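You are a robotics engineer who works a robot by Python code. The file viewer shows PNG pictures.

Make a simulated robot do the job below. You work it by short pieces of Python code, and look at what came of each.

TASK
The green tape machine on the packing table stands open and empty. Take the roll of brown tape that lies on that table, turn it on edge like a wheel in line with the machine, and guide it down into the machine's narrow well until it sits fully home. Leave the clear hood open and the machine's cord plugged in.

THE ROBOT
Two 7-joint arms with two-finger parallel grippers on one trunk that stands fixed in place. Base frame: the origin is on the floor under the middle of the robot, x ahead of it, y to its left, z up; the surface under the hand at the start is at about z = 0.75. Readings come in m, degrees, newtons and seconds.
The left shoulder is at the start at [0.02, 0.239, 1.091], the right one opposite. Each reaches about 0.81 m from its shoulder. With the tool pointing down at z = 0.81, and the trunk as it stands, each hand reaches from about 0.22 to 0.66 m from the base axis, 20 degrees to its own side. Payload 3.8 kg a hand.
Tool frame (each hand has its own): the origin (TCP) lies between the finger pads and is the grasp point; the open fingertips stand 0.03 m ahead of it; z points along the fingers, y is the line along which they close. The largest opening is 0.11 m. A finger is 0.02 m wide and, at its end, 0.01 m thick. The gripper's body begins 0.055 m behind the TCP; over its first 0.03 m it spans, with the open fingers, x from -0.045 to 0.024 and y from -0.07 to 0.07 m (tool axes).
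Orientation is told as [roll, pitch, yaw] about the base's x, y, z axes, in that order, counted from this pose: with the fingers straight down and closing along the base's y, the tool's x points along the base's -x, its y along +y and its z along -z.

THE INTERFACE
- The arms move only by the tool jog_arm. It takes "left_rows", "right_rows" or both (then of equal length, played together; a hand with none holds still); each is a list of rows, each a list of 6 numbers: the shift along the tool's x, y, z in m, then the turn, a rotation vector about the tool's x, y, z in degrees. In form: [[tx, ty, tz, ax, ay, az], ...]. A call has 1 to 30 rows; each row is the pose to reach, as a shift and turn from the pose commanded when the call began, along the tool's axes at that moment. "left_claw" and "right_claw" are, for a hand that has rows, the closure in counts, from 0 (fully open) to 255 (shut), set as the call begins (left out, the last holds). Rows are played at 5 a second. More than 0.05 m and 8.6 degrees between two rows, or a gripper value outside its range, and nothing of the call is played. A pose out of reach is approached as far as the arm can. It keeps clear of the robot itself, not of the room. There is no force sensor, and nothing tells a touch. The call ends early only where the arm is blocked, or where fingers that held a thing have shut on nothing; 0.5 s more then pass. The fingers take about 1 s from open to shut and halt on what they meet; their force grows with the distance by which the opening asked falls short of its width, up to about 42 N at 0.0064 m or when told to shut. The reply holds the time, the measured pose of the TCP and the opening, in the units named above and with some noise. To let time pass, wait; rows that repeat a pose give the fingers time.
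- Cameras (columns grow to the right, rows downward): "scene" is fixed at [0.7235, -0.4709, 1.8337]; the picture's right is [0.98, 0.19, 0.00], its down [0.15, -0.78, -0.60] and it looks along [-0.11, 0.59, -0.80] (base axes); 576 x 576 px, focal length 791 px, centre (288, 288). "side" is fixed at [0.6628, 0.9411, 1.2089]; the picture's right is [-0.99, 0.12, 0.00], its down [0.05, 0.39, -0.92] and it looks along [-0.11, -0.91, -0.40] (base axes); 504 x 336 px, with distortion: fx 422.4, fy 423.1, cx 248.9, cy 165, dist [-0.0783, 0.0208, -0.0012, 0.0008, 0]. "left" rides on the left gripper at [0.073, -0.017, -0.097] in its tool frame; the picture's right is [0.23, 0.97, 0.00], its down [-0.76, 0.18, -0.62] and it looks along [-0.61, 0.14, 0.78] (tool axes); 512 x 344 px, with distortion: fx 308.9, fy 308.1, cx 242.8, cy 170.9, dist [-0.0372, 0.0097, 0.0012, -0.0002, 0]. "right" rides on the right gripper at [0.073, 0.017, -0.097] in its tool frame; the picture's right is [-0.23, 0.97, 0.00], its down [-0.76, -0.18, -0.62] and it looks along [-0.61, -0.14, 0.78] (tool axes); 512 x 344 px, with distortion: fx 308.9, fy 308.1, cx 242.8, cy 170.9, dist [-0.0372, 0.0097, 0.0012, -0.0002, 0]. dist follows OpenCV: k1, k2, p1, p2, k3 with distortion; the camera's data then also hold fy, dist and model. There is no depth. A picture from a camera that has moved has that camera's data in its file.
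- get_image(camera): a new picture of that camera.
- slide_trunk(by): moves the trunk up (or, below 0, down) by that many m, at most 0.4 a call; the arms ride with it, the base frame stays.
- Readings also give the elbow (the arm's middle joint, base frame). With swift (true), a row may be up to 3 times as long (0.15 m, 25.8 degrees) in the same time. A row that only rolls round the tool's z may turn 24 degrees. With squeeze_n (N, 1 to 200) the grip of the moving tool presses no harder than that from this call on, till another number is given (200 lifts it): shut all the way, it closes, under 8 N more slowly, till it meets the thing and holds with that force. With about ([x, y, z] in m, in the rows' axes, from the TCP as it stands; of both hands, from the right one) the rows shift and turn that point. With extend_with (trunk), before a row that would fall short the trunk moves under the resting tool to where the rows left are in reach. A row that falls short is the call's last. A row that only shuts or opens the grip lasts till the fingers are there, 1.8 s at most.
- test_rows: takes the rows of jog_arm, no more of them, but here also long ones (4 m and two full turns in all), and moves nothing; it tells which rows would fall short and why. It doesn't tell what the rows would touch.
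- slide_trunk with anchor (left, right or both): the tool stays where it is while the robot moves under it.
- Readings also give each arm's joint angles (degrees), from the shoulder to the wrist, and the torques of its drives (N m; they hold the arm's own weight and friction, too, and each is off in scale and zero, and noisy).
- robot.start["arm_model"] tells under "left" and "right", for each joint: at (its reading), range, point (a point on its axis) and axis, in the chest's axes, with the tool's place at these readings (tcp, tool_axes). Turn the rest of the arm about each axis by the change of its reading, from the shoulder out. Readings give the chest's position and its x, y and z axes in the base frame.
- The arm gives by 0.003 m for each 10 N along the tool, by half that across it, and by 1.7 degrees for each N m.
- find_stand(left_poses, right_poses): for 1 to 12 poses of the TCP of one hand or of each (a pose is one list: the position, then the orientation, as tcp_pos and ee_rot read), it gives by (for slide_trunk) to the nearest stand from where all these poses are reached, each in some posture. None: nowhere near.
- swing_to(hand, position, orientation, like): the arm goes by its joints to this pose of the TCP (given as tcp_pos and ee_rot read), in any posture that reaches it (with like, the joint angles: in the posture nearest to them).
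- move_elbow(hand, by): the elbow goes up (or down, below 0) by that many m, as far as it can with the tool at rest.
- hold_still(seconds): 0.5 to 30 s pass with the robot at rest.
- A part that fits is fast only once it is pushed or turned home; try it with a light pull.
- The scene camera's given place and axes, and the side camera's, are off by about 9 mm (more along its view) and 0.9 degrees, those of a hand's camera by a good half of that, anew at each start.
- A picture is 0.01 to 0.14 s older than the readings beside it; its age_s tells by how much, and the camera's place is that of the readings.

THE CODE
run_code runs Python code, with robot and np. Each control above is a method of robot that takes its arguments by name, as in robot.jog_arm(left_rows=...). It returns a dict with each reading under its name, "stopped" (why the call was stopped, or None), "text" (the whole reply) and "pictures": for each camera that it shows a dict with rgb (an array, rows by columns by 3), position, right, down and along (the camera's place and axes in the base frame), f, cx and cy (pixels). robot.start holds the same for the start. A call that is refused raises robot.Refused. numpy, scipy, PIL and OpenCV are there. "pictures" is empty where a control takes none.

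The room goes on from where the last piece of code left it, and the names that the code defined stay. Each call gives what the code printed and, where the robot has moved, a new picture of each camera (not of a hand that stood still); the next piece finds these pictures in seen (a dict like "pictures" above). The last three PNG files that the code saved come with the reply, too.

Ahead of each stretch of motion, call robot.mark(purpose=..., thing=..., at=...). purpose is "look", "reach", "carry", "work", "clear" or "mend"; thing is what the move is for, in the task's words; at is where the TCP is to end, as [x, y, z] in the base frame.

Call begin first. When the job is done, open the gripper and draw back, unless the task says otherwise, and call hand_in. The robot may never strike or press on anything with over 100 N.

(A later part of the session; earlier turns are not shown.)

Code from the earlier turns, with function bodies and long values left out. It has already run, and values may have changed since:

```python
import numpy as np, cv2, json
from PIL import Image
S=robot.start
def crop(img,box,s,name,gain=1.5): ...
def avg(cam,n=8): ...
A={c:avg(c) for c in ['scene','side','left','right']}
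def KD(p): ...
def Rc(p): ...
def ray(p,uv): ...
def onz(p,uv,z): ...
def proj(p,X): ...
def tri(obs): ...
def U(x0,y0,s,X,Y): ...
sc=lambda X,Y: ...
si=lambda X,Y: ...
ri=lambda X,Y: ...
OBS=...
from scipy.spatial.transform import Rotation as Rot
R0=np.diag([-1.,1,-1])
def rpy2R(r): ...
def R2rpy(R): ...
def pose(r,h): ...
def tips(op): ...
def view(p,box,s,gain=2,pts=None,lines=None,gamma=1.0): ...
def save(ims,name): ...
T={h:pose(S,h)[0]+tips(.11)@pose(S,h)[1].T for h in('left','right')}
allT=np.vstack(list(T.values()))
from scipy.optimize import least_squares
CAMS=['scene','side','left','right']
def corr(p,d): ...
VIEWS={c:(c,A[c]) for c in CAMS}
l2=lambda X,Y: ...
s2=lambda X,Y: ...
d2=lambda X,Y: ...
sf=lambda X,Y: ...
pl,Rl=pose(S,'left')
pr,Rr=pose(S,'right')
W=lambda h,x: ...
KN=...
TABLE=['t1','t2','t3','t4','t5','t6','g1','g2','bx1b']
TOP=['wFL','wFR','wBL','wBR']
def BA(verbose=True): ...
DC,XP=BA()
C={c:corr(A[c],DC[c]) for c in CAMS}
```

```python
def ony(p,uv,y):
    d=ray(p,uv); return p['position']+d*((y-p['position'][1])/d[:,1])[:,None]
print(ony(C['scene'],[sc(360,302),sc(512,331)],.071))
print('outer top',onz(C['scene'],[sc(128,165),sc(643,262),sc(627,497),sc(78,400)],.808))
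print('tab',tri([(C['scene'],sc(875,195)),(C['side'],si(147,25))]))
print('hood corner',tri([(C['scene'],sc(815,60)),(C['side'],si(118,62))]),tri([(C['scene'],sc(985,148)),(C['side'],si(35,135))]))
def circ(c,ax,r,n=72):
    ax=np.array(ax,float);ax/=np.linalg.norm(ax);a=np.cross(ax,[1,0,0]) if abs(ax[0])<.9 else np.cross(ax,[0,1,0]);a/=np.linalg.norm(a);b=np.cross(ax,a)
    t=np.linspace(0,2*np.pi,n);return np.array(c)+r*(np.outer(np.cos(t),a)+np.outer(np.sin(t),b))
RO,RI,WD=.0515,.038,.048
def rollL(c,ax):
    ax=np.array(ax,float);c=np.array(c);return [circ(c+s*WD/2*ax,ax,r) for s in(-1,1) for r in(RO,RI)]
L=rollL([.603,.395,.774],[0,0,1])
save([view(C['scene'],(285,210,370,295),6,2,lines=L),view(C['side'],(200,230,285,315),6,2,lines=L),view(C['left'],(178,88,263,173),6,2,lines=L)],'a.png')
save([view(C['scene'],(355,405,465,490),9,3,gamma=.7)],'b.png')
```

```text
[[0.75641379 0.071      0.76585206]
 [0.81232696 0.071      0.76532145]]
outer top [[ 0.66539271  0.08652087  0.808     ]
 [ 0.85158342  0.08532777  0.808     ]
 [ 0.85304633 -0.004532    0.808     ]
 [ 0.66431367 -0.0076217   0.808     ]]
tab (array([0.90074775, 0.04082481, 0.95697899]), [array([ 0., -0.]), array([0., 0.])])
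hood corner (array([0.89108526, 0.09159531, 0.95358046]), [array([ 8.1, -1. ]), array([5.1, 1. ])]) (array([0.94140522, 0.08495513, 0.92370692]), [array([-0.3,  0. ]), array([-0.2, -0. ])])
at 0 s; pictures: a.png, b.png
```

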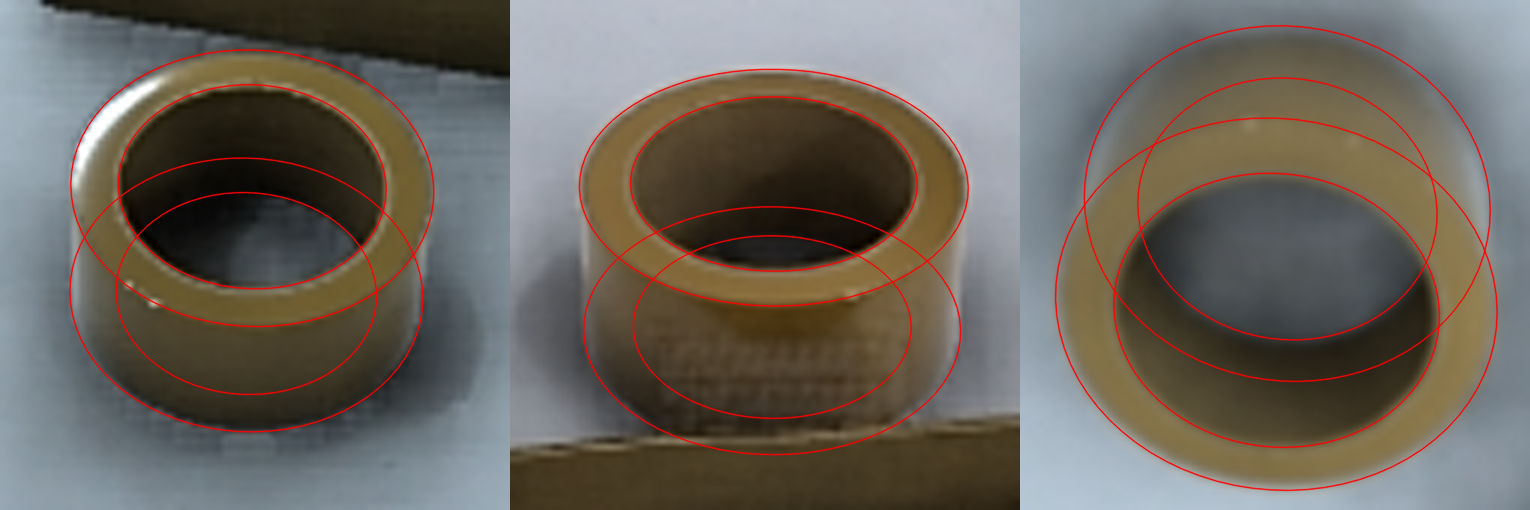

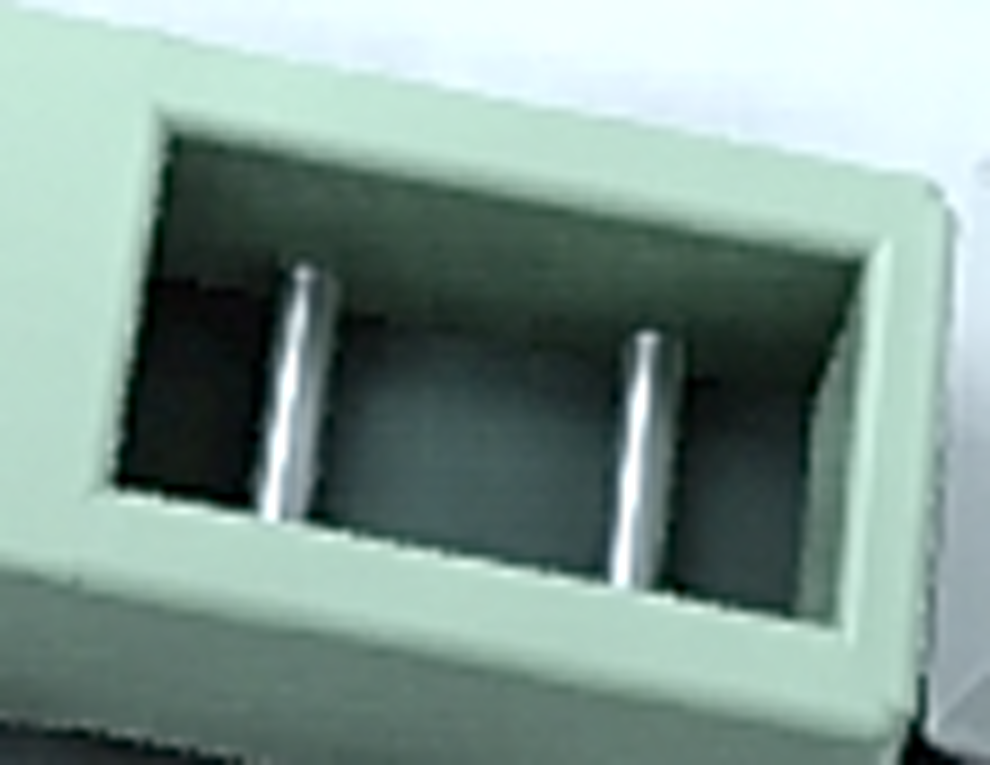

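```python
RO=.051
AM=S['arm_model']
def fk(h,q,chest=(0,0,1.091),allp=False):
    m=AM[h];R=np.eye(3);t=np.zeros(3);pts=[]
    for i in range(7):
        a=np.array(m['axis'][i]);a/=np.linalg.norm(a);p=np.array(m['point'][i]);pts.append(R@p+t+chest)
        Ri=Rot.from_rotvec(a*np.radians(q[i]-m['at'][i])).as_matrix()
        t=R@(p-Ri@p)+t;R=R@Ri
    out=(R@np.array(m['tcp'])+t+chest,R@np.array(m['tool_axes']).T)
    return out+(np.array(pts),) if allp else out
for e in (2,10,20,30,40,50,60):
    q=list(AM['right']['at']);q[3]=e;pp=fk('right',q,allp=True)[2];print(e,np.linalg.norm(pp[5]-pp[1]).round(4))
def frame(z,x):
    z=np.array(z,float);z/=np.linalg.norm(z);x=np.array(x,float);x-=z*(x@z);x/=np.linalg.norm(x);return np.c_[x,np.cross(z,x),z]
def P6(p,R): return [float(a) for a in np.r_[p,R2rpy(R)]]
CW=np.array([.7843,.0387,.811])
print('left side-on',robot.find_stand(left_poses=[P6(CW+[0,.03,.0445],frame([0,-1,0],[-1,0,0]))])['text'])
print('left 30deg',robot.find_stand(left_poses=[P6(CW+[0,.03,.0445],frame([.5,-.866,0],[-1,0,0]))])['text'])
for pit,al in[(20,45),(25,45),(30,45),(25,35)]:
    p_,a_=np.radians([pit,al]);z=np.array([np.cos(p_),0,-np.sin(p_)])
    tcp=CW+.0445*np.array([-np.cos(a_),0,np.sin(a_)])-.016*z
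    print(pit,al,tcp.round(4),(tcp-.19*z).round(3),robot.find_stand(right_poses=[P6(tcp,frame(z,[0,0,1])),P6(tcp+[0,0,.07],frame(z,[0,0,1]))])['text'])
```

```text
2 0.6209
10 0.6228
20 0.6208
30 0.6142
40 0.6029
50 0.587
60 0.5666
left side-on by: None
left 30deg by: None
20 45 [0.7378 0.0387 0.8479] [0.559 0.039 0.913] by: None
25 45 [0.7383 0.0387 0.8492] [0.566 0.039 0.93 ] by: None
30 45 [0.739  0.0387 0.8505] [0.574 0.039 0.945] by: None
25 35 [0.7333 0.0387 0.8433] [0.561 0.039 0.924] by: None
at 0 s; pictures: scene, side
```

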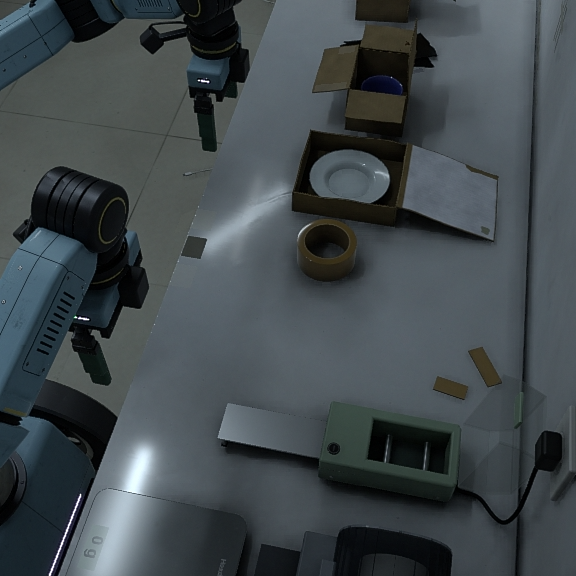

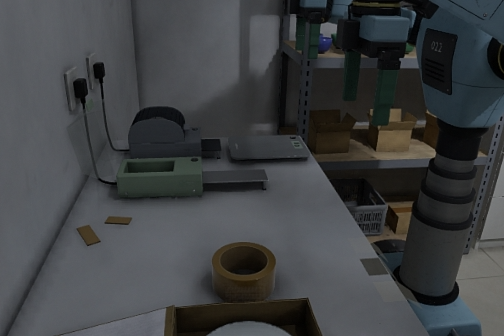

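```python
import time
t0=time.time()
for h in('right','left'):
  for pit in(10,20,30):
    for up in(1,-1):
        p_=np.radians(pit);z=np.array([np.cos(p_),0,-np.sin(p_)])
        out=[]
        for x in(.70,.72,.73,.74,.75,.76):
            tcp=np.array([x,.0387,.848])
            r=robot.find_stand(**{h+'_poses':[P6(tcp,frame(z,[0,0,up]))]})
            out.append((x,r['text']))
            if 'None' in r['text']:break
        print(h,pit,up,out)
print(time.time()-t0)
```

```text
right 10 1 [(0.7, 'by: -0.1'), (0.72, 'by: None')]
right 10 -1 [(0.7, 'by: -0.1'), (0.72, 'by: None')]
right 20 1 [(0.7, 'by: -0.1'), (0.72, 'by: None')]
right 20 -1 [(0.7, 'by: -0.1'), (0.72, 'by: None')]
right 30 1 [(0.7, 'by: -0.1'), (0.72, 'by: None')]
right 30 -1 [(0.7, 'by: -0.1'), (0.72, 'by: None')]
left 10 1 [(0.7, 'by: -0.1'), (0.72, 'by: -0.1'), (0.73, 'by: -0.1'), (0.74, 'by: -0.1'), (0.75, 'by: -0.1'), (0.76, 'by: None')]
left 10 -1 [(0.7, 'by: -0.1'), (0.72, 'by: -0.1'), (0.73, 'by: -0.1'), (0.74, 'by: -0.1'), (0.75, 'by: -0.1'), (0.76, 'by: None')]
left 20 1 [(0.7, 'by: -0.1'), (0.72, 'by: -0.1'), (0.73, 'by: -0.1'), (0.74, 'by: -0.1'), (0.75, 'by: None')]
left 20 -1 [(0.7, 'by: -0.1'), (0.72, 'by: -0.1'), (0.73, 'by: -0.1'), (0.74, 'by: -0.1'), (0.75, 'by: None')]
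left 30 1 [(0.7, 'by: -0.1'), (0.72, 'by: -0.1'), (0.73, 'by: -0.1'), (0.74, 'by: None')]
left 30 -1 [(0.7, 'by: -0.1'), (0.72, 'by: -0.1'), (0.73, 'by: -0.1'), (0.74, 'by: None')]
4.588651418685913
at 0 s; pictures: scene, side
```

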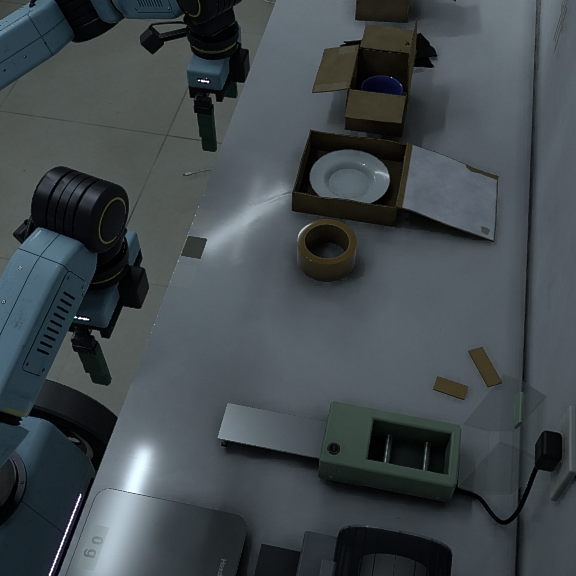

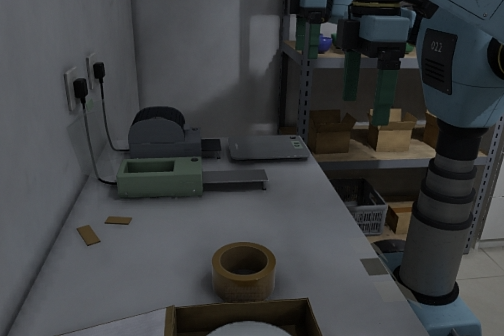

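```python
def rel(p0,R0_,p,R): return [float(a) for a in np.r_[R0_.T@(p-p0),Rot.from_matrix(R0_.T@R).as_rotvec(degrees=True)]]
pit=20;p_=np.radians(pit);z=np.array([np.cos(p_),0,-np.sin(p_)])
for x in(.72,.73,.74,.745,.75,.76,.78):
    R=frame(z,[0,0,-1]);tcp=np.array([x,.0387,.848+.16])
    r=robot.test_rows(right_rows=[rel(pr,Rr,np.array([.6,.0387,1.03]),R),rel(pr,Rr,tcp,R)])
    print(x,np.linalg.norm(tcp-.19*z-[.021,-.2397,1.091]).round(4),r['text'])
print(r.keys())
```

```text
0.72 0.5905 every row is in reach
0.73 0.5993 every row is in reach
0.74 0.6082 every row is in reach
0.745 0.6127 every row is in reach
0.75 0.6171 every row is in reach
0.76 0.6261 right hand would fall short: row 2 (row 2: joint 2 at its end (1 is at the shoulder); short by 0.005 m and 0.0 degrees; no clear posture reaches the last pose from here; with extend_with the robot looks for a place from which the rows are in reach)
0.78 0.644 right hand would fall short: row 2 (row 2: joint 5 at its end (1 is at the shoulder); short by 0.025 m and 0.0 degrees; no clear posture reaches the last pose from here; with extend_with the robot looks for a place from which the rows are in reach)
dict_keys(['stopped', 'text', 'right hand would fall short', 'pictures'])
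at 0 s; pictures: scene, side
```

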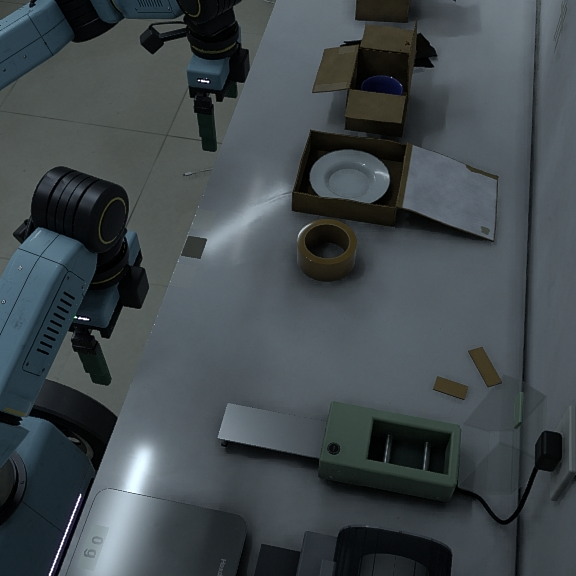

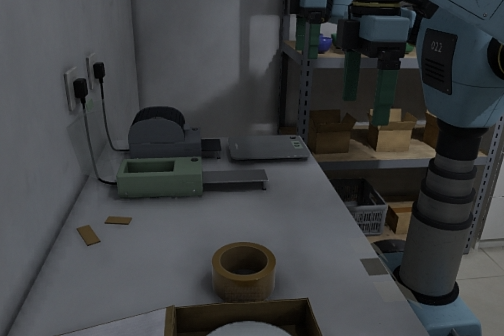

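```python
from scipy.spatial.transform import Slerp
def ik(h,q,p,R,chest):
    q=np.array(q,float);rg=np.array(AM[h]['range'])
    for it in range(30):
        p0,R0_=fk(h,q,chest);e=np.r_[p-p0,.3*Rot.from_matrix(R@R0_.T).as_rotvec()]
        if np.linalg.norm(e)<2e-4:break
        J=[]
        for i in range(7):
            dq=q.copy();dq[i]+=.1;p1,R1=fk(h,dq,chest);J.append(np.r_[p1-p0,.3*Rot.from_matrix(R1@R0_.T).as_rotvec()]/np.radians(.1))
        J=np.array(J).T;q+=np.degrees(J.T@np.linalg.solve(J@J.T+1e-4*np.eye(6),e));q=np.clip(q,rg[:,0],rg[:,1])
    return q,np.linalg.norm(e)
def sim(h,q,ways,chest):
    p0,R0_=fk(h,q,chest)
    for p,R in ways:
        sl=Slerp([0,1],Rot.from_matrix([R0_,R]))
        for t in np.linspace(0,1,13)[1:]: q,e=ik(h,q,p0+(p-p0)*t,sl(t).as_matrix(),chest)
        print(p.round(3),q.round(0),round(e,4),'elbow',fk(h,q,chest,True)[2][3].round(3));p0,R0_=p,R
Rz=lambda a:Rot.from_euler('z',a,degrees=True).as_matrix()
pit=20;p_=np.radians(pit);zf=np.array([np.cos(p_),0,-np.sin(p_)]);a_=np.radians(42)
tcpF=CW+.0445*np.array([-np.cos(a_),0,np.sin(a_)])-.015*zf
H=np.array([.60,.14,.90]);dz=np.array([0,0,.15])
for up in(1,-1):
  RF=frame(zf,[0,0,up]);cT=RF.T@(CW-tcpF)
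  for side in(-1,1):
    RH=Rz(25)@frame([1,0,0],[0,side,0]);ph=H-RH@cT
    ways=[(ph-.06*RH[:,2],RH),(ph,RH),(tcpF+[0,0,.075],RF),(tcpF,RF)]
    print('up',up,'side',side,cT.round(4));sim('right',S['right_joint angles'],ways,(0,0,.941))
    print(robot.test_rows(right_rows=[rel(pr,Rr,p+dz,R) for p,R in ways])['text'])
RC=np.array([.6028,.3948,.774])
RL=Rz(30)@R0;pg=RC+.0445*RL[:,1];pg[2]=.789
RL2=Rz(-10)@R0;pl2=H+.0445*RL2[:,1]+[0,0,.015]
ways=[(pg+[0,0,.07],RL),(pg,RL),(pg+[0,0,.06],RL),(pl2,RL2),(pl2+[0,0,.06],RL2)]
sim('left',S['left_joint angles'],ways,(0,0,.941))
print(robot.test_rows(left_rows=[rel(pl,Rl,p+dz,R) for p,R in ways])['text'])
```

```text
up 1 side -1 [-0.0167  0.      0.0563]
[0.502 0.076 0.9  ] [ 135.  -11. -142.  114. -164.   70. -113.] 0.0363 elbow [ 0.257 -0.158  1.146]
[0.556 0.101 0.9  ] [ 134.  -19. -147.   99. -164.   59. -107.] 0.0272 elbow [ 0.255 -0.121  1.13 ]
[0.737 0.039 0.921] [ 140.  -23. -147.   55. -164.  -18. -145.] 0.4087 elbow [ 0.226 -0.098  1.147]
[0.737 0.039 0.846] [ 137.  -23. -147.   60. -164.   -8. -146.] 0.4126 elbow [ 0.237 -0.098  1.135]
right hand would fall short: row 1, 2, 3, 4 (row 1: the arm would meet the robot's body; short by 0.004 m and 4.0 degrees; another posture of the arm reaches the last pose; with extend_with the robot looks for a place from which the rows are in reach)
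up 1 side 1 [-0.0167  0.      0.0563]
[0.488 0.106 0.9  ] [ 127.   -7. -132.  112. -164.   73.   53.] 0.0292 elbow [ 0.284 -0.177  1.118]
[0.542 0.131 0.9  ] [ 135.  -23. -147.   97. -164.   59.   72.] 0.0009 elbow [ 0.244 -0.098  1.127]
[0.737 0.039 0.921] [ 106.  -13. -124.   37. -120.   42.   79.] 0.0002 elbow [ 0.322 -0.143  1.008]
[0.737 0.039 0.846] [  99.  -14. -128.   37. -128.   40.   90.] 0.0001 elbow [ 0.327 -0.14   0.972]
right hand would fall short: row 3, 4 (row 3: joint 3, 7 at its end (1 is at the shoulder); short by 0.173 m and 218.0 degrees; another posture of the arm reaches the last pose; with extend_with the robot looks for a place from which the rows are in reach)
up -1 side -1 [0.0167 0.     0.0563]
[0.488 0.106 0.9  ] [ 131.  -10. -135.  112. -164.   72. -122.] 0.0191 elbow [ 0.27 -0.16  1.13]
[0.542 0.131 0.9  ] [ 135.  -23. -147.   97. -164.   59. -108.] 0.0009 elbow [ 0.244 -0.098  1.127]
[0.737 0.039 0.921] [ 106.  -13. -124.   37. -120.   42. -101.] 0.0002 elbow [ 0.322 -0.143  1.008]
[0.737 0.039 0.846] [  99.  -14. -128.   37. -128.   40.  -90.] 0.0001 elbow [ 0.327 -0.14   0.972]
right hand would fall short: row 2 (row 2: the arm would meet the robot's body; short by 0.049 m and 0.0 degrees; another posture of the arm reaches the last pose; with extend_with the robot looks for a place from which the rows are in reach)
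up -1 side 1 [0.0167 0.     0.0563]
[0.502 0.076 0.9  ] [ 124.    1. -131.  114. -164.   73.   48.] 0.0638 elbow [ 0.299 -0.222  1.104]
[0.556 0.101 0.9  ] [ 134.  -19. -147.   99. -164.   59.   73.] 0.0272 elbow [ 0.255 -0.121  1.13 ]
[0.737 0.039 0.921] [ 111.  -18. -147.   37.  -99.   34.  -96.] 0.0002 elbow [ 0.309 -0.122  1.027]
[0.737 0.039 0.846] [ 104.  -18. -147.   37. -113.   34.  -84.] 0.0002 elbow [ 0.318 -0.122  0.987]
right hand would fall short: row 3, 4 (row 3: joint 3, 7 at its end (1 is at the shoulder); short by 0.104 m and 52.0 degrees; another posture of the arm reaches the last pose; with extend_with the robot looks for a place from which the rows are in reach)
[0.581 0.433 0.859] [  97.   38.  -79.   40.   82. -104.   32.] 0.0001 elbow [0.29  0.413 0.98 ]
[0.581 0.433 0.789] [ 90.  41. -79.  46.  82. -97.  34.] 0.0 elbow [0.284 0.427 0.945]
[0.581 0.433 0.849] [  96.   38.  -79.   41.   82. -103.   32.] 0.0001 elbow [0.289 0.416 0.975]
[0.608 0.184 0.915] [ 103.   10.  -78.   32.   85. -108.   12.] 0.0001 elbow [0.334 0.265 1.017]
[0.608 0.184 0.975] [ 110.   -2.  -76.    7.   79. -111.   -1.] 0.0114 elbow [0.319 0.199 1.059]
left hand would fall short: row 5 (row 5: the arm is stretched; short by 0.024 m and 0.0 degrees; the last pose is in reach with the trunk moved by 0.05 m; with extend_with the robot looks for a place from which the rows are in reach)
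at 0 s; pictures: scene, side
```

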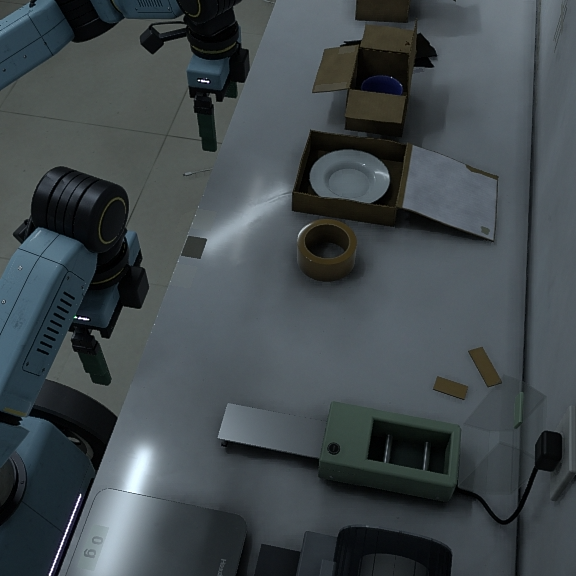

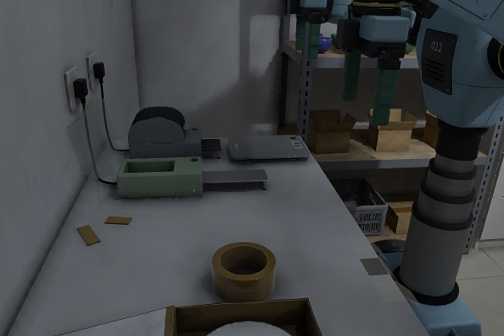

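```python
def dirv(yaw,pit): y,p=np.radians([yaw,pit]);return np.array([np.cos(p)*np.cos(y),np.cos(p)*np.sin(y),-np.sin(p)])
RF=frame(zf,[0,0,1]);cT=RF.T@(CW-tcpF)
cL=np.array([0,-.0445,.015])
def hand_over(H,lyaw,lpit,rpit):
    zl=dirv(lyaw,lpit);RLh=frame(zl,[0,0,-1])
    ryaw=lyaw+np.degrees(np.arccos(-np.tan(np.radians(lpit))*np.tan(np.radians(rpit))))
    zr=dirv(ryaw,rpit);RRh=np.c_[np.cross(zl,zr),zl,zr]
    return H-RLh@cL,RLh,H-RRh@cT,RRh
ang=lambda a,b:np.degrees(Rot.from_matrix(a.T@b).magnitude())
for H,ly,lp,rp in[([.59,.12,.92],-55,38,18),([.59,.12,.92],-55,50,18),([.60,.10,.92],-65,45,22)]:
    H=np.array(H);plh,RLh,prh,RRh=hand_over(H,ly,lp,rp)
    print('---',H,ly,lp,rp,RRh[:,2].round(2),ang(Rr,RRh),ang(RRh,RF),ang(RL,RLh))
    ways=[(prh-.06*RRh[:,2],RRh),(prh,RRh),(tcpF+[0,0,.075],RF),(tcpF,RF)]
    sim('right',S['right_joint angles'],ways,(0,0,.941))
    print(robot.test_rows(right_rows=[rel(pr,Rr,p+dz,R) for p,R in ways])['text'])
    ways=[(pg+[0,0,.07],RL),(pg,RL),(pg+[0,0,.06],RL),(plh,RLh),(plh-.08*RLh[:,2],RLh)]
    sim('left',S['left_joint angles'],ways,(0,0,.941))
    print(robot.test_rows(left_rows=[rel(pl,Rl,p+dz,R) for p,R in ways])['text'])
```

```text
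--- [0.59 0.12 0.92] -55 38 18 [ 0.62  0.73 -0.31] 172.46891816295928 52.00065066946702 96.99381359543521
[0.529 0.032 0.968] [  80.   27.  -63.  105. -126.   49.   72.] 0.0 elbow [ 0.317 -0.362  0.905]
[0.566 0.075 0.949] [  80.   19.  -65.   93. -128.   45.   69.] 0.0001 elbow [ 0.332 -0.316  0.901]
[0.737 0.039 0.921] [  92.  -10.  -81.   37. -154.   53.   65.] 0.0002 elbow [ 0.332 -0.155  0.955]
[0.737 0.039 0.846] [  85.   -9.  -85.   37. -161.   49.   72.] 0.0001 elbow [ 0.332 -0.157  0.917]
right hand would fall short: row 3 (row 3: the arm is stretched; short by 0.145 m and 280.0 degrees; another posture of the arm reaches the last pose; with extend_with the robot looks for a place from which the rows are in reach)
[0.581 0.433 0.859] [  97.   38.  -79.   40.   82. -104.   32.] 0.0001 elbow [0.29  0.413 0.98 ]
[0.581 0.433 0.789] [ 90.  41. -79.  46.  82. -97.  34.] 0.0 elbow [0.284 0.427 0.945]
[0.581 0.433 0.849] [  96.   38.  -79.   41.   82. -103.   32.] 0.0001 elbow [0.289 0.416 0.975]
[0.62  0.155 0.929] [ 85.  37. -61.  76.  96. -65. -20.] 0.0 elbow [0.293 0.412 0.931]
[0.584 0.207 0.978] [ 88.  45. -58.  81. 101. -71. -19.] 0.0 elbow [0.266 0.449 0.948]
every row is in reach
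--- [0.59 0.12 0.92] -55 50 18 [ 0.51  0.8  -0.31] 176.71040435786614 63.101993271367725 92.29343598323403
[0.544 0.022 0.965] [  86.   31.  -70.   99. -106.   38.   68.] 0.0 elbow [ 0.311 -0.38   0.931]
[0.574 0.07  0.947] [  85.   21.  -72.   88. -107.   35.   66.] 0.0001 elbow [ 0.33  -0.33   0.925]
[0.737 0.039 0.921] [  96.  -10.  -93.   37. -145.   51.   69.] 0.0002 elbow [ 0.331 -0.155  0.97 ]
[0.737 0.039 0.846] [  89.  -10.  -96.   37. -153.   48.   78.] 0.0001 elbow [ 0.333 -0.156  0.932]
right hand would fall short: row 3 (row 3: the arm is stretched; short by 0.142 m and 290.0 degrees; another posture of the arm reaches the last pose; with extend_with the robot looks for a place from which the rows are in reach)
[0.581 0.433 0.859] [  97.   38.  -79.   40.   82. -104.   32.] 0.0001 elbow [0.29  0.413 0.98 ]
[0.581 0.433 0.789] [ 90.  41. -79.  46.  82. -97.  34.] 0.0 elbow [0.284 0.427 0.945]
[0.581 0.433 0.849] [  96.   38.  -79.   41.   82. -103.   32.] 0.0001 elbow [0.289 0.416 0.975]
[0.621 0.153 0.931] [ 91.  31. -64.  68.  94. -77. -19.] 0.0 elbow [0.309 0.384 0.959]
[0.591 0.196 0.993] [ 96.  36. -62.  70.  97. -84. -19.] 0.0 elbow [0.292 0.41  0.985]
every row is in reach
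--- [0.6  0.1  0.92] -65 45 22 [ 0.61  0.7  -0.37] 179.2386039336242 54.6552370641393 102.75829800699235
[0.541 0.014 0.974] [ 138.   20. -134.  102. -164.    6. -172.] 0.1012 elbow [ 0.245 -0.33   1.156]
[0.578 0.055 0.951] [ 130.   12. -132.   91. -164.    5. -172.] 0.1013 elbow [ 0.278 -0.287  1.131]
[0.737 0.039 0.921] [ 140.  -23. -147.   55. -164.  -18. -145.] 0.4087 elbow [ 0.226 -0.098  1.147]
[0.737 0.039 0.846] [ 137.  -23. -147.   60. -164.   -8. -146.] 0.4126 elbow [ 0.237 -0.098  1.135]
right hand would fall short: row 1, 2, 3, 4 (row 1: joint 5, 7 at its end (1 is at the shoulder); short by 0.009 m and 14.0 degrees; another posture of the arm reaches the last pose; with extend_with the robot looks for a place from which the rows are in reach)
[0.581 0.433 0.859] [  97.   38.  -79.   40.   82. -104.   32.] 0.0001 elbow [0.29  0.413 0.98 ]
[0.581 0.433 0.789] [ 90.  41. -79.  46.  82. -97.  34.] 0.0 elbow [0.284 0.427 0.945]
[0.581 0.433 0.849] [  96.   38.  -79.   41.   82. -103.   32.] 0.0001 elbow [0.289 0.416 0.975]
[0.636 0.128 0.931] [ 90.  26. -61.  57.  99. -77. -35.] 0.0 elbow [0.322 0.355 0.953]
[0.612 0.18  0.987] [ 94.  31. -59.  59. 102. -84. -34.] 0.0 elbow [0.307 0.385 0.978]
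every row is in reach
at 0 s; pictures: scene, side
```

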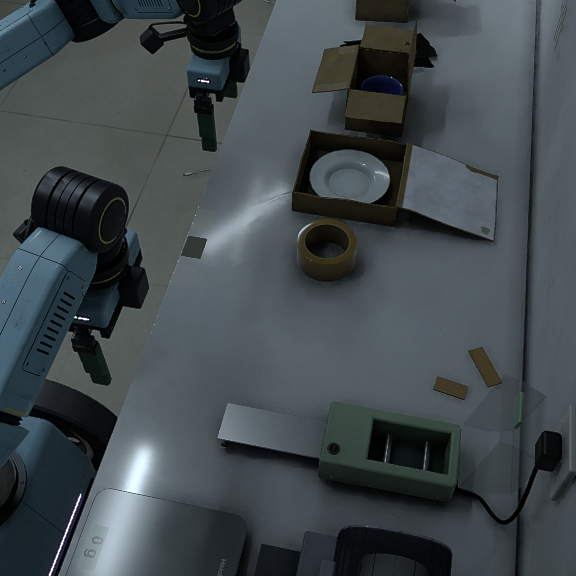

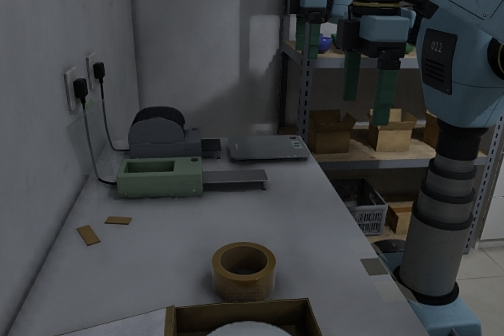

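```python
def rows_of(p0,R0_,poses):
    out=[];prev=np.zeros(3)
    for p,R in poses:
        r=np.array(rel(p0,R0_,p,R));v=r[3:];n=np.linalg.norm(v)
        if n>1e-6:
            alt=v*(n-360)/n
            if np.linalg.norm(alt-prev)<np.linalg.norm(v-prev):r[3:]=alt
        prev=r[3:].copy();out.append([float(a) for a in r])
    return out
H=np.array([.59,.13,.92]);plh,RLh,prh,RRh=hand_over(H,-55,38,18)
ways=[(prh-.06*RRh[:,2],RRh),(prh,RRh),(tcpF+[0,0,.075],RF),(tcpF,RF),(tcpF+[.006,0,-.005],RF),(tcpF+[-.1,0,.1],RF)]
print(robot.test_rows(right_rows=rows_of(pr,Rr,[(p+dz,R) for p,R in ways]))['text'])
print(plh,R2rpy(RLh),prh,R2rpy(RRh),tcpF)
# body clearances at the final pose
for nm,q in [('body front low',[-.045,0,-.055]),('tip low',[-.01,0,.03]),('cam',[.073,.017,-.097])]: print(nm,(tcpF+RF@q).round(3))
```

```text
every row is in reach
[0.6196725  0.16520666 0.92923492] [-9.54166404e-15 -5.20000000e+01 -5.50000000e+01] [0.56616691 0.08520499 0.94946915] [-63.34669889  46.45992353 159.69932092] [0.73713467 0.0387     0.84590661]
body front low [0.67  0.039 0.822]
tip low [0.762 0.039 0.826]
cam [0.671 0.022 0.948]
at 0 s; pictures: scene, side
```

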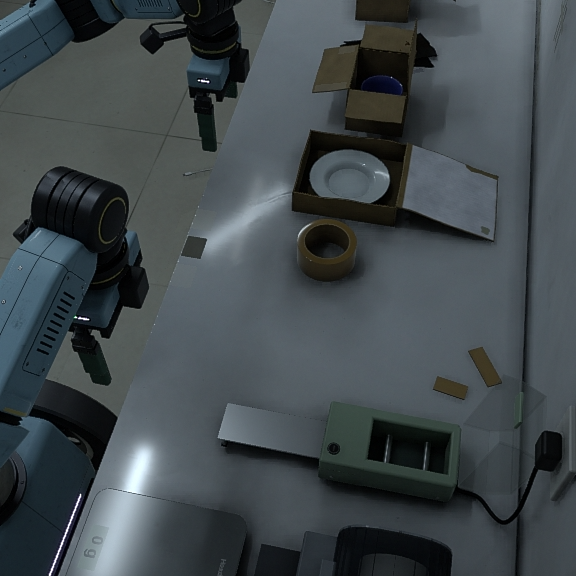

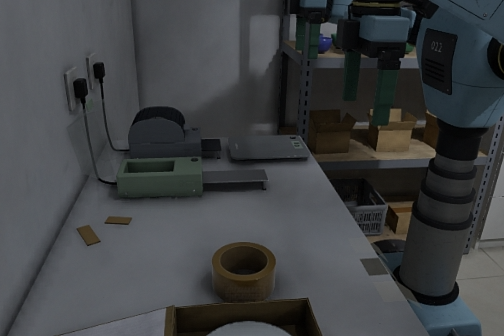

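```python
a_=np.radians(45);tcpF=CW+.0445*np.array([-np.cos(a_),0,np.sin(a_)])-.015*zf;cT=RF.T@(CW-tcpF)
def ease(n,a=.25):
    t=(np.arange(n)+.5)/n;v=np.minimum(1,np.minimum(t,1-t)/a+.1);return np.cumsum(v)/v.sum()
def bez(P,t):
    P=[np.array(p,float) for p in P]
    while len(P)>1:P=[a+(b-a)*t for a,b in zip(P,P[1:])]
    return P[0]
def path(P,Ra,Rb,n,r0=0,r1=1,a=.25):
    sl=Slerp([0,1],Rot.from_matrix([Ra,Rb]))
    return [(bez(P,t),sl(float(np.clip((t-r0)/(r1-r0),0,1))).as_matrix()) for t in ease(n,a)]
def steps(p0,R0_,ps):
    q=[(p0,R0_)]+ps;return round(max(np.linalg.norm(a[0]-b[0]) for a,b in zip(q,q[1:])),4),round(max(ang(a[1],b[1]) for a,b in zip(q,q[1:])),2)
def fl(p):return [float(round(a,4)) for a in p]
pre=pg+[0,0,.06]
robot.mark(purpose='reach',thing='roll of brown tape',at=fl(pre))
last=robot.slide_trunk(by=-.15);print(last['text'])
p0,R0_=pose(last,'left')
ps=path([p0,pre+[0,0,.05],pre],R0_,RL,9,r1=.92);print(steps(p0,R0_,ps))
rows=rows_of(p0,R0_,ps);t=robot.test_rows(left_rows=rows)['text'];print(t)
if 'every row' in t and not last['stopped']:
    last=robot.jog_arm(left_rows=rows,left_claw=162);print(last['text'])
```

```text
t: 2.5
left_tcp_pos: [0.4363, 0.3881, 0.9186]
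left_ee_rot: [0.0, -0.1, 0.0]
left_opening: 0.11
left_joint angles: [99.7, 61.7, -73.2, 92.3, 96.2, -115.1, 32.7]
left_joint torques: [13.87, -1.35, 5.89, -0.32, -0.17, 0.11, 0.04]
left_elbow: [0.1949, 0.5117, 0.9781]
right_tcp_pos: [0.4205, -0.0145, 0.934]
right_ee_rot: [0.0, -0.1, 0.0]
right_opening: 0.1102
right_joint angles: [99.2, 11.3, -69.2, 86.0, -81.9, 112.9, -102.1]
right_joint torques: [16.17, 1.33, 6.28, -0.61, -0.22, -0.17, 0.0]
right_elbow: [0.3359, -0.2768, 1.0013]
trunk travel left (down, up): [-0.038, 0.532]
chest position: [-0.0007, -0.0001, 0.9406]
chest axes: [[1.0, 0.0, 0.0001], [0.0, 1.0, 0.0], [-0.0001, 0.0, 1.0]]
(np.float64(0.0336), np.float64(4.54))
every row is in reach
t: 4.7
left_tcp_pos: [0.5787, 0.4332, 0.8471]
left_ee_rot: [0.1, 0.2, 30.0]
left_opening: 0.0399
left_joint angles: [99.2, 38.8, -88.4, 41.4, 89.2, -100.4, 32.6]
left_joint torques: [20.43, -1.18, 4.25, 0.27, -0.01, 0.0, 0.04]
left_elbow: [0.2842, 0.4162, 0.9847]
right_tcp_pos: [0.4214, -0.0142, 0.9317]
right_ee_rot: [0.0, -0.1, 0.0]
right_opening: 0.1102
right_joint angles: [99.1, 11.4, -69.3, 86.2, -82.0, 112.8, -102.0]
right_joint torques: [16.34, 0.59, 6.62, -1.1, -0.09, -0.05, -0.06]
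right_elbow: [0.3355, -0.2742, 1.0047]
left joints allow a turn about the tool's z of: [200.0, -140.0]
trunk travel left (down, up): [-0.038, 0.532]
chest position: [-0.0002, -0.0004, 0.9417]
chest axes: [[1.0, 0.0, 0.0], [0.0, 1.0, -0.0001], [0.0, 0.0001, 1.0]]
at 5 s; pictures: scene, right, left, side
```

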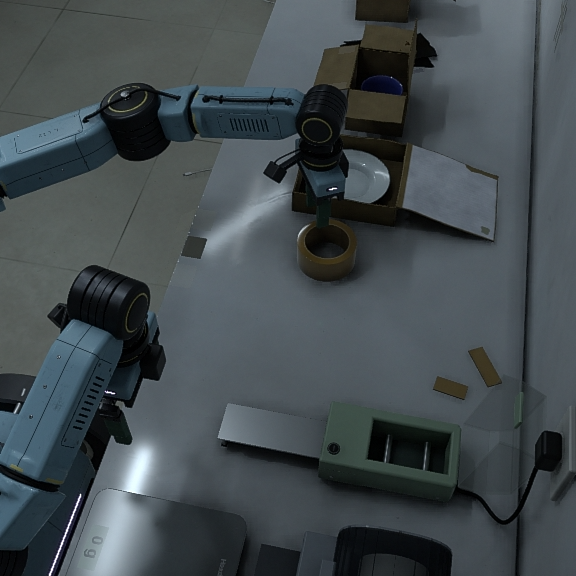

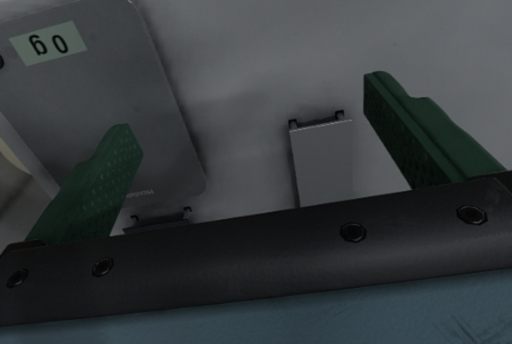

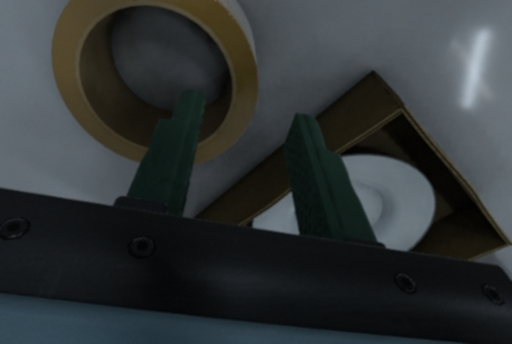

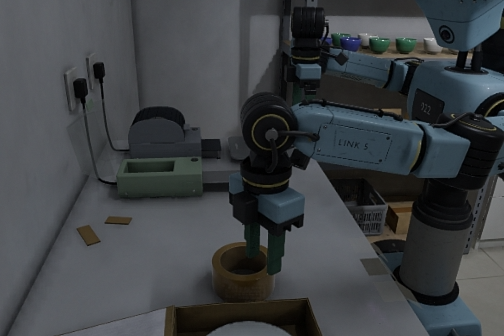

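```python
def avg(cam,n=6):
    ps=[robot.get_image(camera=cam)['pictures'][cam] for i in range(n)]
    p=dict(ps[-1])
    for k in('rgb','position','right','down','along'): p[k]=np.mean([np.asarray(q[k],float) for q in ps],0)
    p['sd']=np.std([q['position'] for q in ps],0);return p
B={c:avg(c) for c in CAMS};print(B['left']['position'],B['left']['sd'],seen['left']['position'])
Cc={c:corr(B[c],DC[c]) for c in CAMS}
p0,R0_=pose(last,'left');print(p0+R0_@[.073,-.017,-.097])
L=rollL(RC,[0,0,1]);tp=p0+tips(.04)@R0_.T
save([view(Cc['left'],(0,0,512,260),2.5,2,tp,L)],'a.png')
save([view(Cc['scene'],(285,190,370,295),6,2,tp,L),view(Cc['side'],(200,210,305,315),6,2,tp,L)],'b.png')
save([view(Cc['right'],(270,90,380,150),6,2,[XP['trL'],XP['trR']]),view(Cc['left'],(350,55,512,265),4,2.5,[XP['bx1'],XP['bx1b'],XP['bx2']])],'c.png')
```

```text
[0.5257 0.3833 0.9459] [0. 0. 0.] [0.5257 0.3833 0.9459]
[0.52435831 0.38200044 0.94432441]
at 5 s; pictures: a.png, b.png, c.png
```

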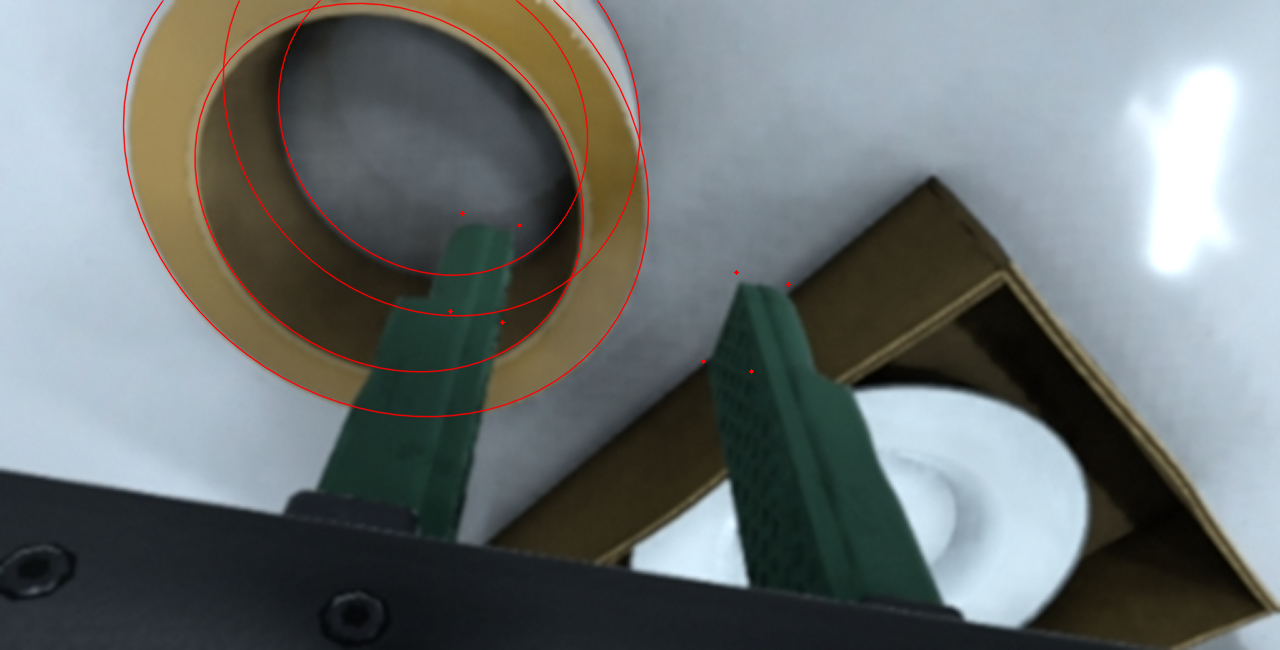

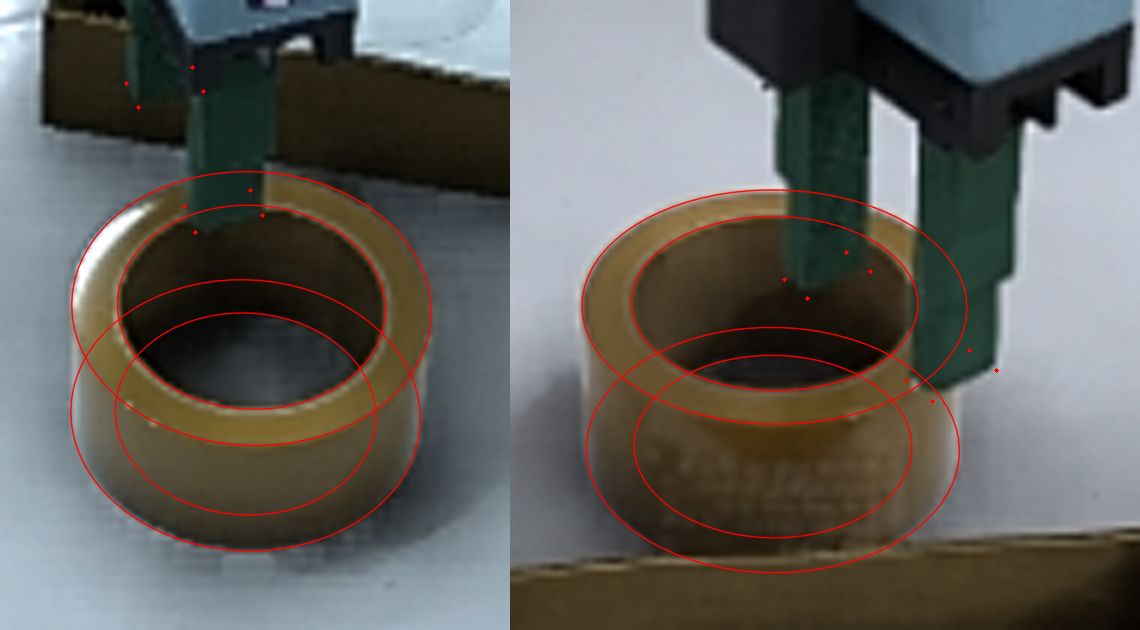

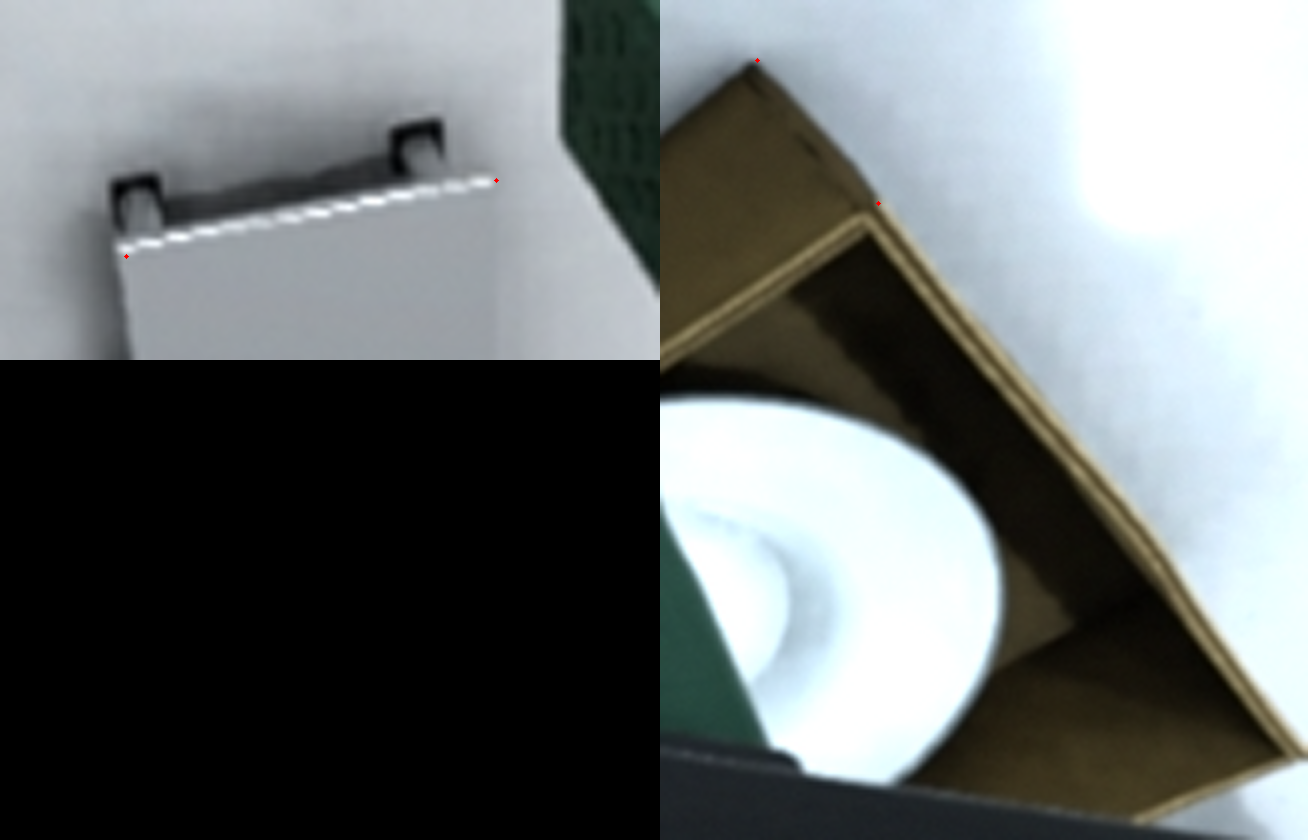

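```python
RC=np.array([.6032,.3948,.774]);pg=RC+.0438*RL[:,1];pg[2]=.789
CMD={'left':(np.array([.5799,.4342,.8486]),RL.copy()),'right':(np.array([.4212,-.0147,.9318]),R0.copy())}
def go(left=None,right=None,**kw):
    a={}
    for h,ps in(('left',left),('right',right)):
        if ps is not None: a[h+'_rows']=rows_of(*CMD[h],ps);print(h,'max step',steps(*CMD[h],ps))
    t=robot.test_rows(**a)['text']
    if 'every row' not in t: raise RuntimeError(t)
    r=robot.jog_arm(**a,**kw)
    for h,ps in(('left',left),('right',right)):
        if ps is not None:
            CMD[h]=ps[-1];p,R=pose(r,h);print(h,'err mm',((p-ps[-1][0])*1000).round(1),'deg',round(ang(R,ps[-1][1]),2),'open',r[h+'_opening'])
    if r['stopped']: print(r['text']);raise RuntimeError(r['stopped'])
    return r
robot.mark(purpose='reach',thing='roll of brown tape',at=fl(pg))
last=go(left=path([CMD['left'][0],pg],RL,RL,4))
last=go(left=[CMD['left']],left_claw=255,squeeze_n=30);print(last['text'])
```

```text
left max step (np.float64(0.0186), np.float64(0.0))
left err mm [-0.8  0.1 -1.3] deg 0.22 open 0.0399
left max step (np.float64(0.0), np.float64(0.0))
left err mm [-0.8 -0.4 -1.9] deg 0.1 open 0.0145
t: 7.5
left_tcp_pos: [0.5805, 0.4323, 0.7871]
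left_ee_rot: [0.0, 0.1, 30.0]
left_opening: 0.0145
left_joint angles: [93.9, 41.0, -90.5, 45.7, 90.7, -93.6, 34.7]
left_joint torques: [20.2, -0.78, 4.54, -0.68, 0.0, -0.06, -0.01]
left_elbow: [0.282, 0.4286, 0.96]
right_tcp_pos: [0.4214, -0.0142, 0.9317]
right_ee_rot: [0.0, -0.1, 0.0]
right_opening: 0.1102
right_joint angles: [99.1, 11.4, -69.3, 86.2, -82.0, 112.8, -102.0]
right_joint torques: [16.35, 0.75, 6.68, -1.13, -0.12, -0.04, -0.02]
right_elbow: [0.3351, -0.2758, 1.0025]
left joints allow a turn about the tool's z of: [200.0, -130.0]
trunk travel left (down, up): [-0.038, 0.532]
chest position: [-0.0002, -0.0005, 0.9417]
chest axes: [[1.0, 0.0, 0.0], [0.0, 1.0, 0.0], [0.0, 0.0, 1.0]]
at 8 s; pictures: scene, left, side
```

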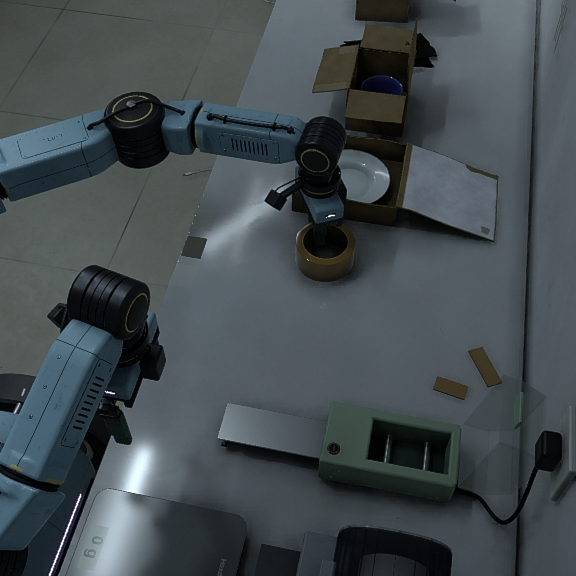

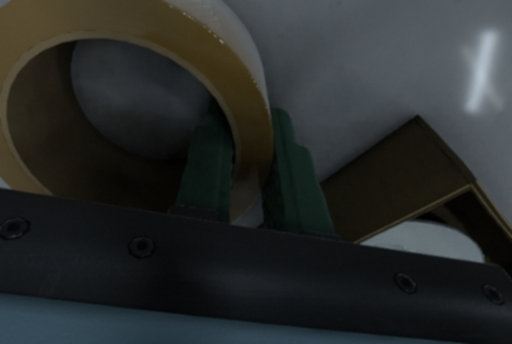

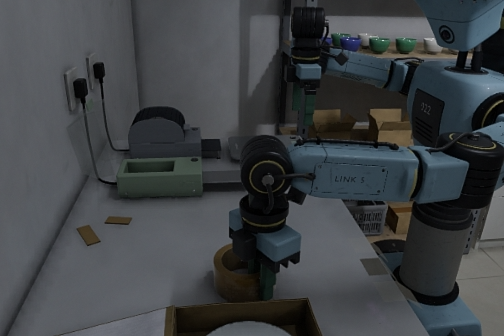

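```python
from scipy.spatial import cKDTree
def boxp(x,y,z,s=.01):
    g=[np.linspace(a,b,max(2,int(round((b-a)/s))+1)) for a,b in(x,y,z)];return np.array(np.meshgrid(*g)).reshape(3,-1).T
def handpts(h,op):
    cy=-.017 if h=='left' else .017
    return np.vstack([boxp((-.012,.012),(op/2,op/2+.018),(-.055,.03)),boxp((-.012,.012),(-op/2-.018,-op/2),(-.055,.03)),
      boxp((-.045,.024),(-.07,.07),(-.1,-.055)),boxp((-.045,.045),(-.045,.045),(-.235,-.1)),boxp((.055,.11),(cy-.025,cy+.025),(-.14,-.08))])
def world(pts,pose_):return pose_[0]+pts@pose_[1].T
cL=np.array([0,-.0438,.014])
H=np.array([.59,.13,.92]);plh,RLh,prh,RRh=hand_over(H,-55,38,18)
preR=prh-.055*RRh[:,2]
n=24
psL=path([pg,pg+[0,0,.12],np.array([.60,.30,.935]),plh],RL,RLh,n,r0=.1,r1=.95,a=.14)
psR=path([CMD['right'][0],np.array([.47,-.03,.97]),preR],R0,RRh,n,a=.14)
rollp=np.vstack(rollL(cL,[0,0,1]))
for a,b in list(zip(psL,psR))[1::2]+[(psL[-1],(prh,RRh))]:
    Lp=world(handpts('left',.015),a);Rp=world(handpts('right',.078),b);ro=world(rollp,a)
    print(a[0].round(3),'hands',cKDTree(Lp).query(Rp)[0].min().round(3),'roll-right',cKDTree(ro).query(Rp)[0].min().round(3),'minz',Lp[:,2].min().round(3),ro[:,2].min().round(3),Rp[:,2].min().round(3),'roll ymax',ro[:,1].max().round(3))
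print(steps(*CMD['left'],psL),steps(*CMD['right'],psR))
print(robot.test_rows(left_rows=rows_of(*CMD['left'],psL+[psL[-1]]),right_rows=rows_of(*CMD['right'],psR+[(prh,RRh)]))['text'])
```

```text
[0.581 0.432 0.802] hands 0.299 roll-right 0.351 minz 0.772 0.764 0.902 roll ymax 0.445
[0.582 0.427 0.829] hands 0.301 roll-right 0.336 minz 0.799 0.791 0.902 roll ymax 0.439
[0.584 0.415 0.855] hands 0.299 roll-right 0.313 minz 0.822 0.814 0.904 roll ymax 0.425
[0.586 0.398 0.876] hands 0.298 roll-right 0.285 minz 0.841 0.832 0.909 roll ymax 0.407
[0.589 0.376 0.893] hands 0.278 roll-right 0.258 minz 0.857 0.847 0.916 roll ymax 0.384
[0.593 0.349 0.906] hands 0.261 roll-right 0.231 minz 0.87 0.857 0.925 roll ymax 0.359
[0.597 0.319 0.916] hands 0.24 roll-right 0.201 minz 0.88 0.865 0.936 roll ymax 0.33
[0.602 0.286 0.923] hands 0.213 roll-right 0.168 minz 0.889 0.869 0.933 roll ymax 0.299
[0.607 0.251 0.928] hands 0.166 roll-right 0.131 minz 0.895 0.87 0.928 roll ymax 0.267
[0.612 0.214 0.929] hands 0.111 roll-right 0.089 minz 0.899 0.868 0.919 roll ymax 0.232
[0.617 0.179 0.929] hands 0.062 roll-right 0.049 minz 0.892 0.866 0.911 roll ymax 0.2
[0.62  0.164 0.929] hands 0.04 roll-right 0.033 minz 0.891 0.865 0.909 roll ymax 0.184
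[0.62  0.164 0.929] hands 0.012 roll-right 0.015 minz 0.891 0.865 0.892 roll ymax 0.184
(np.float64(0.0191), np.float64(5.36)) (np.float64(0.0086), np.float64(8.1))
every row is in reach
at 8 s; pictures: scene, side
```

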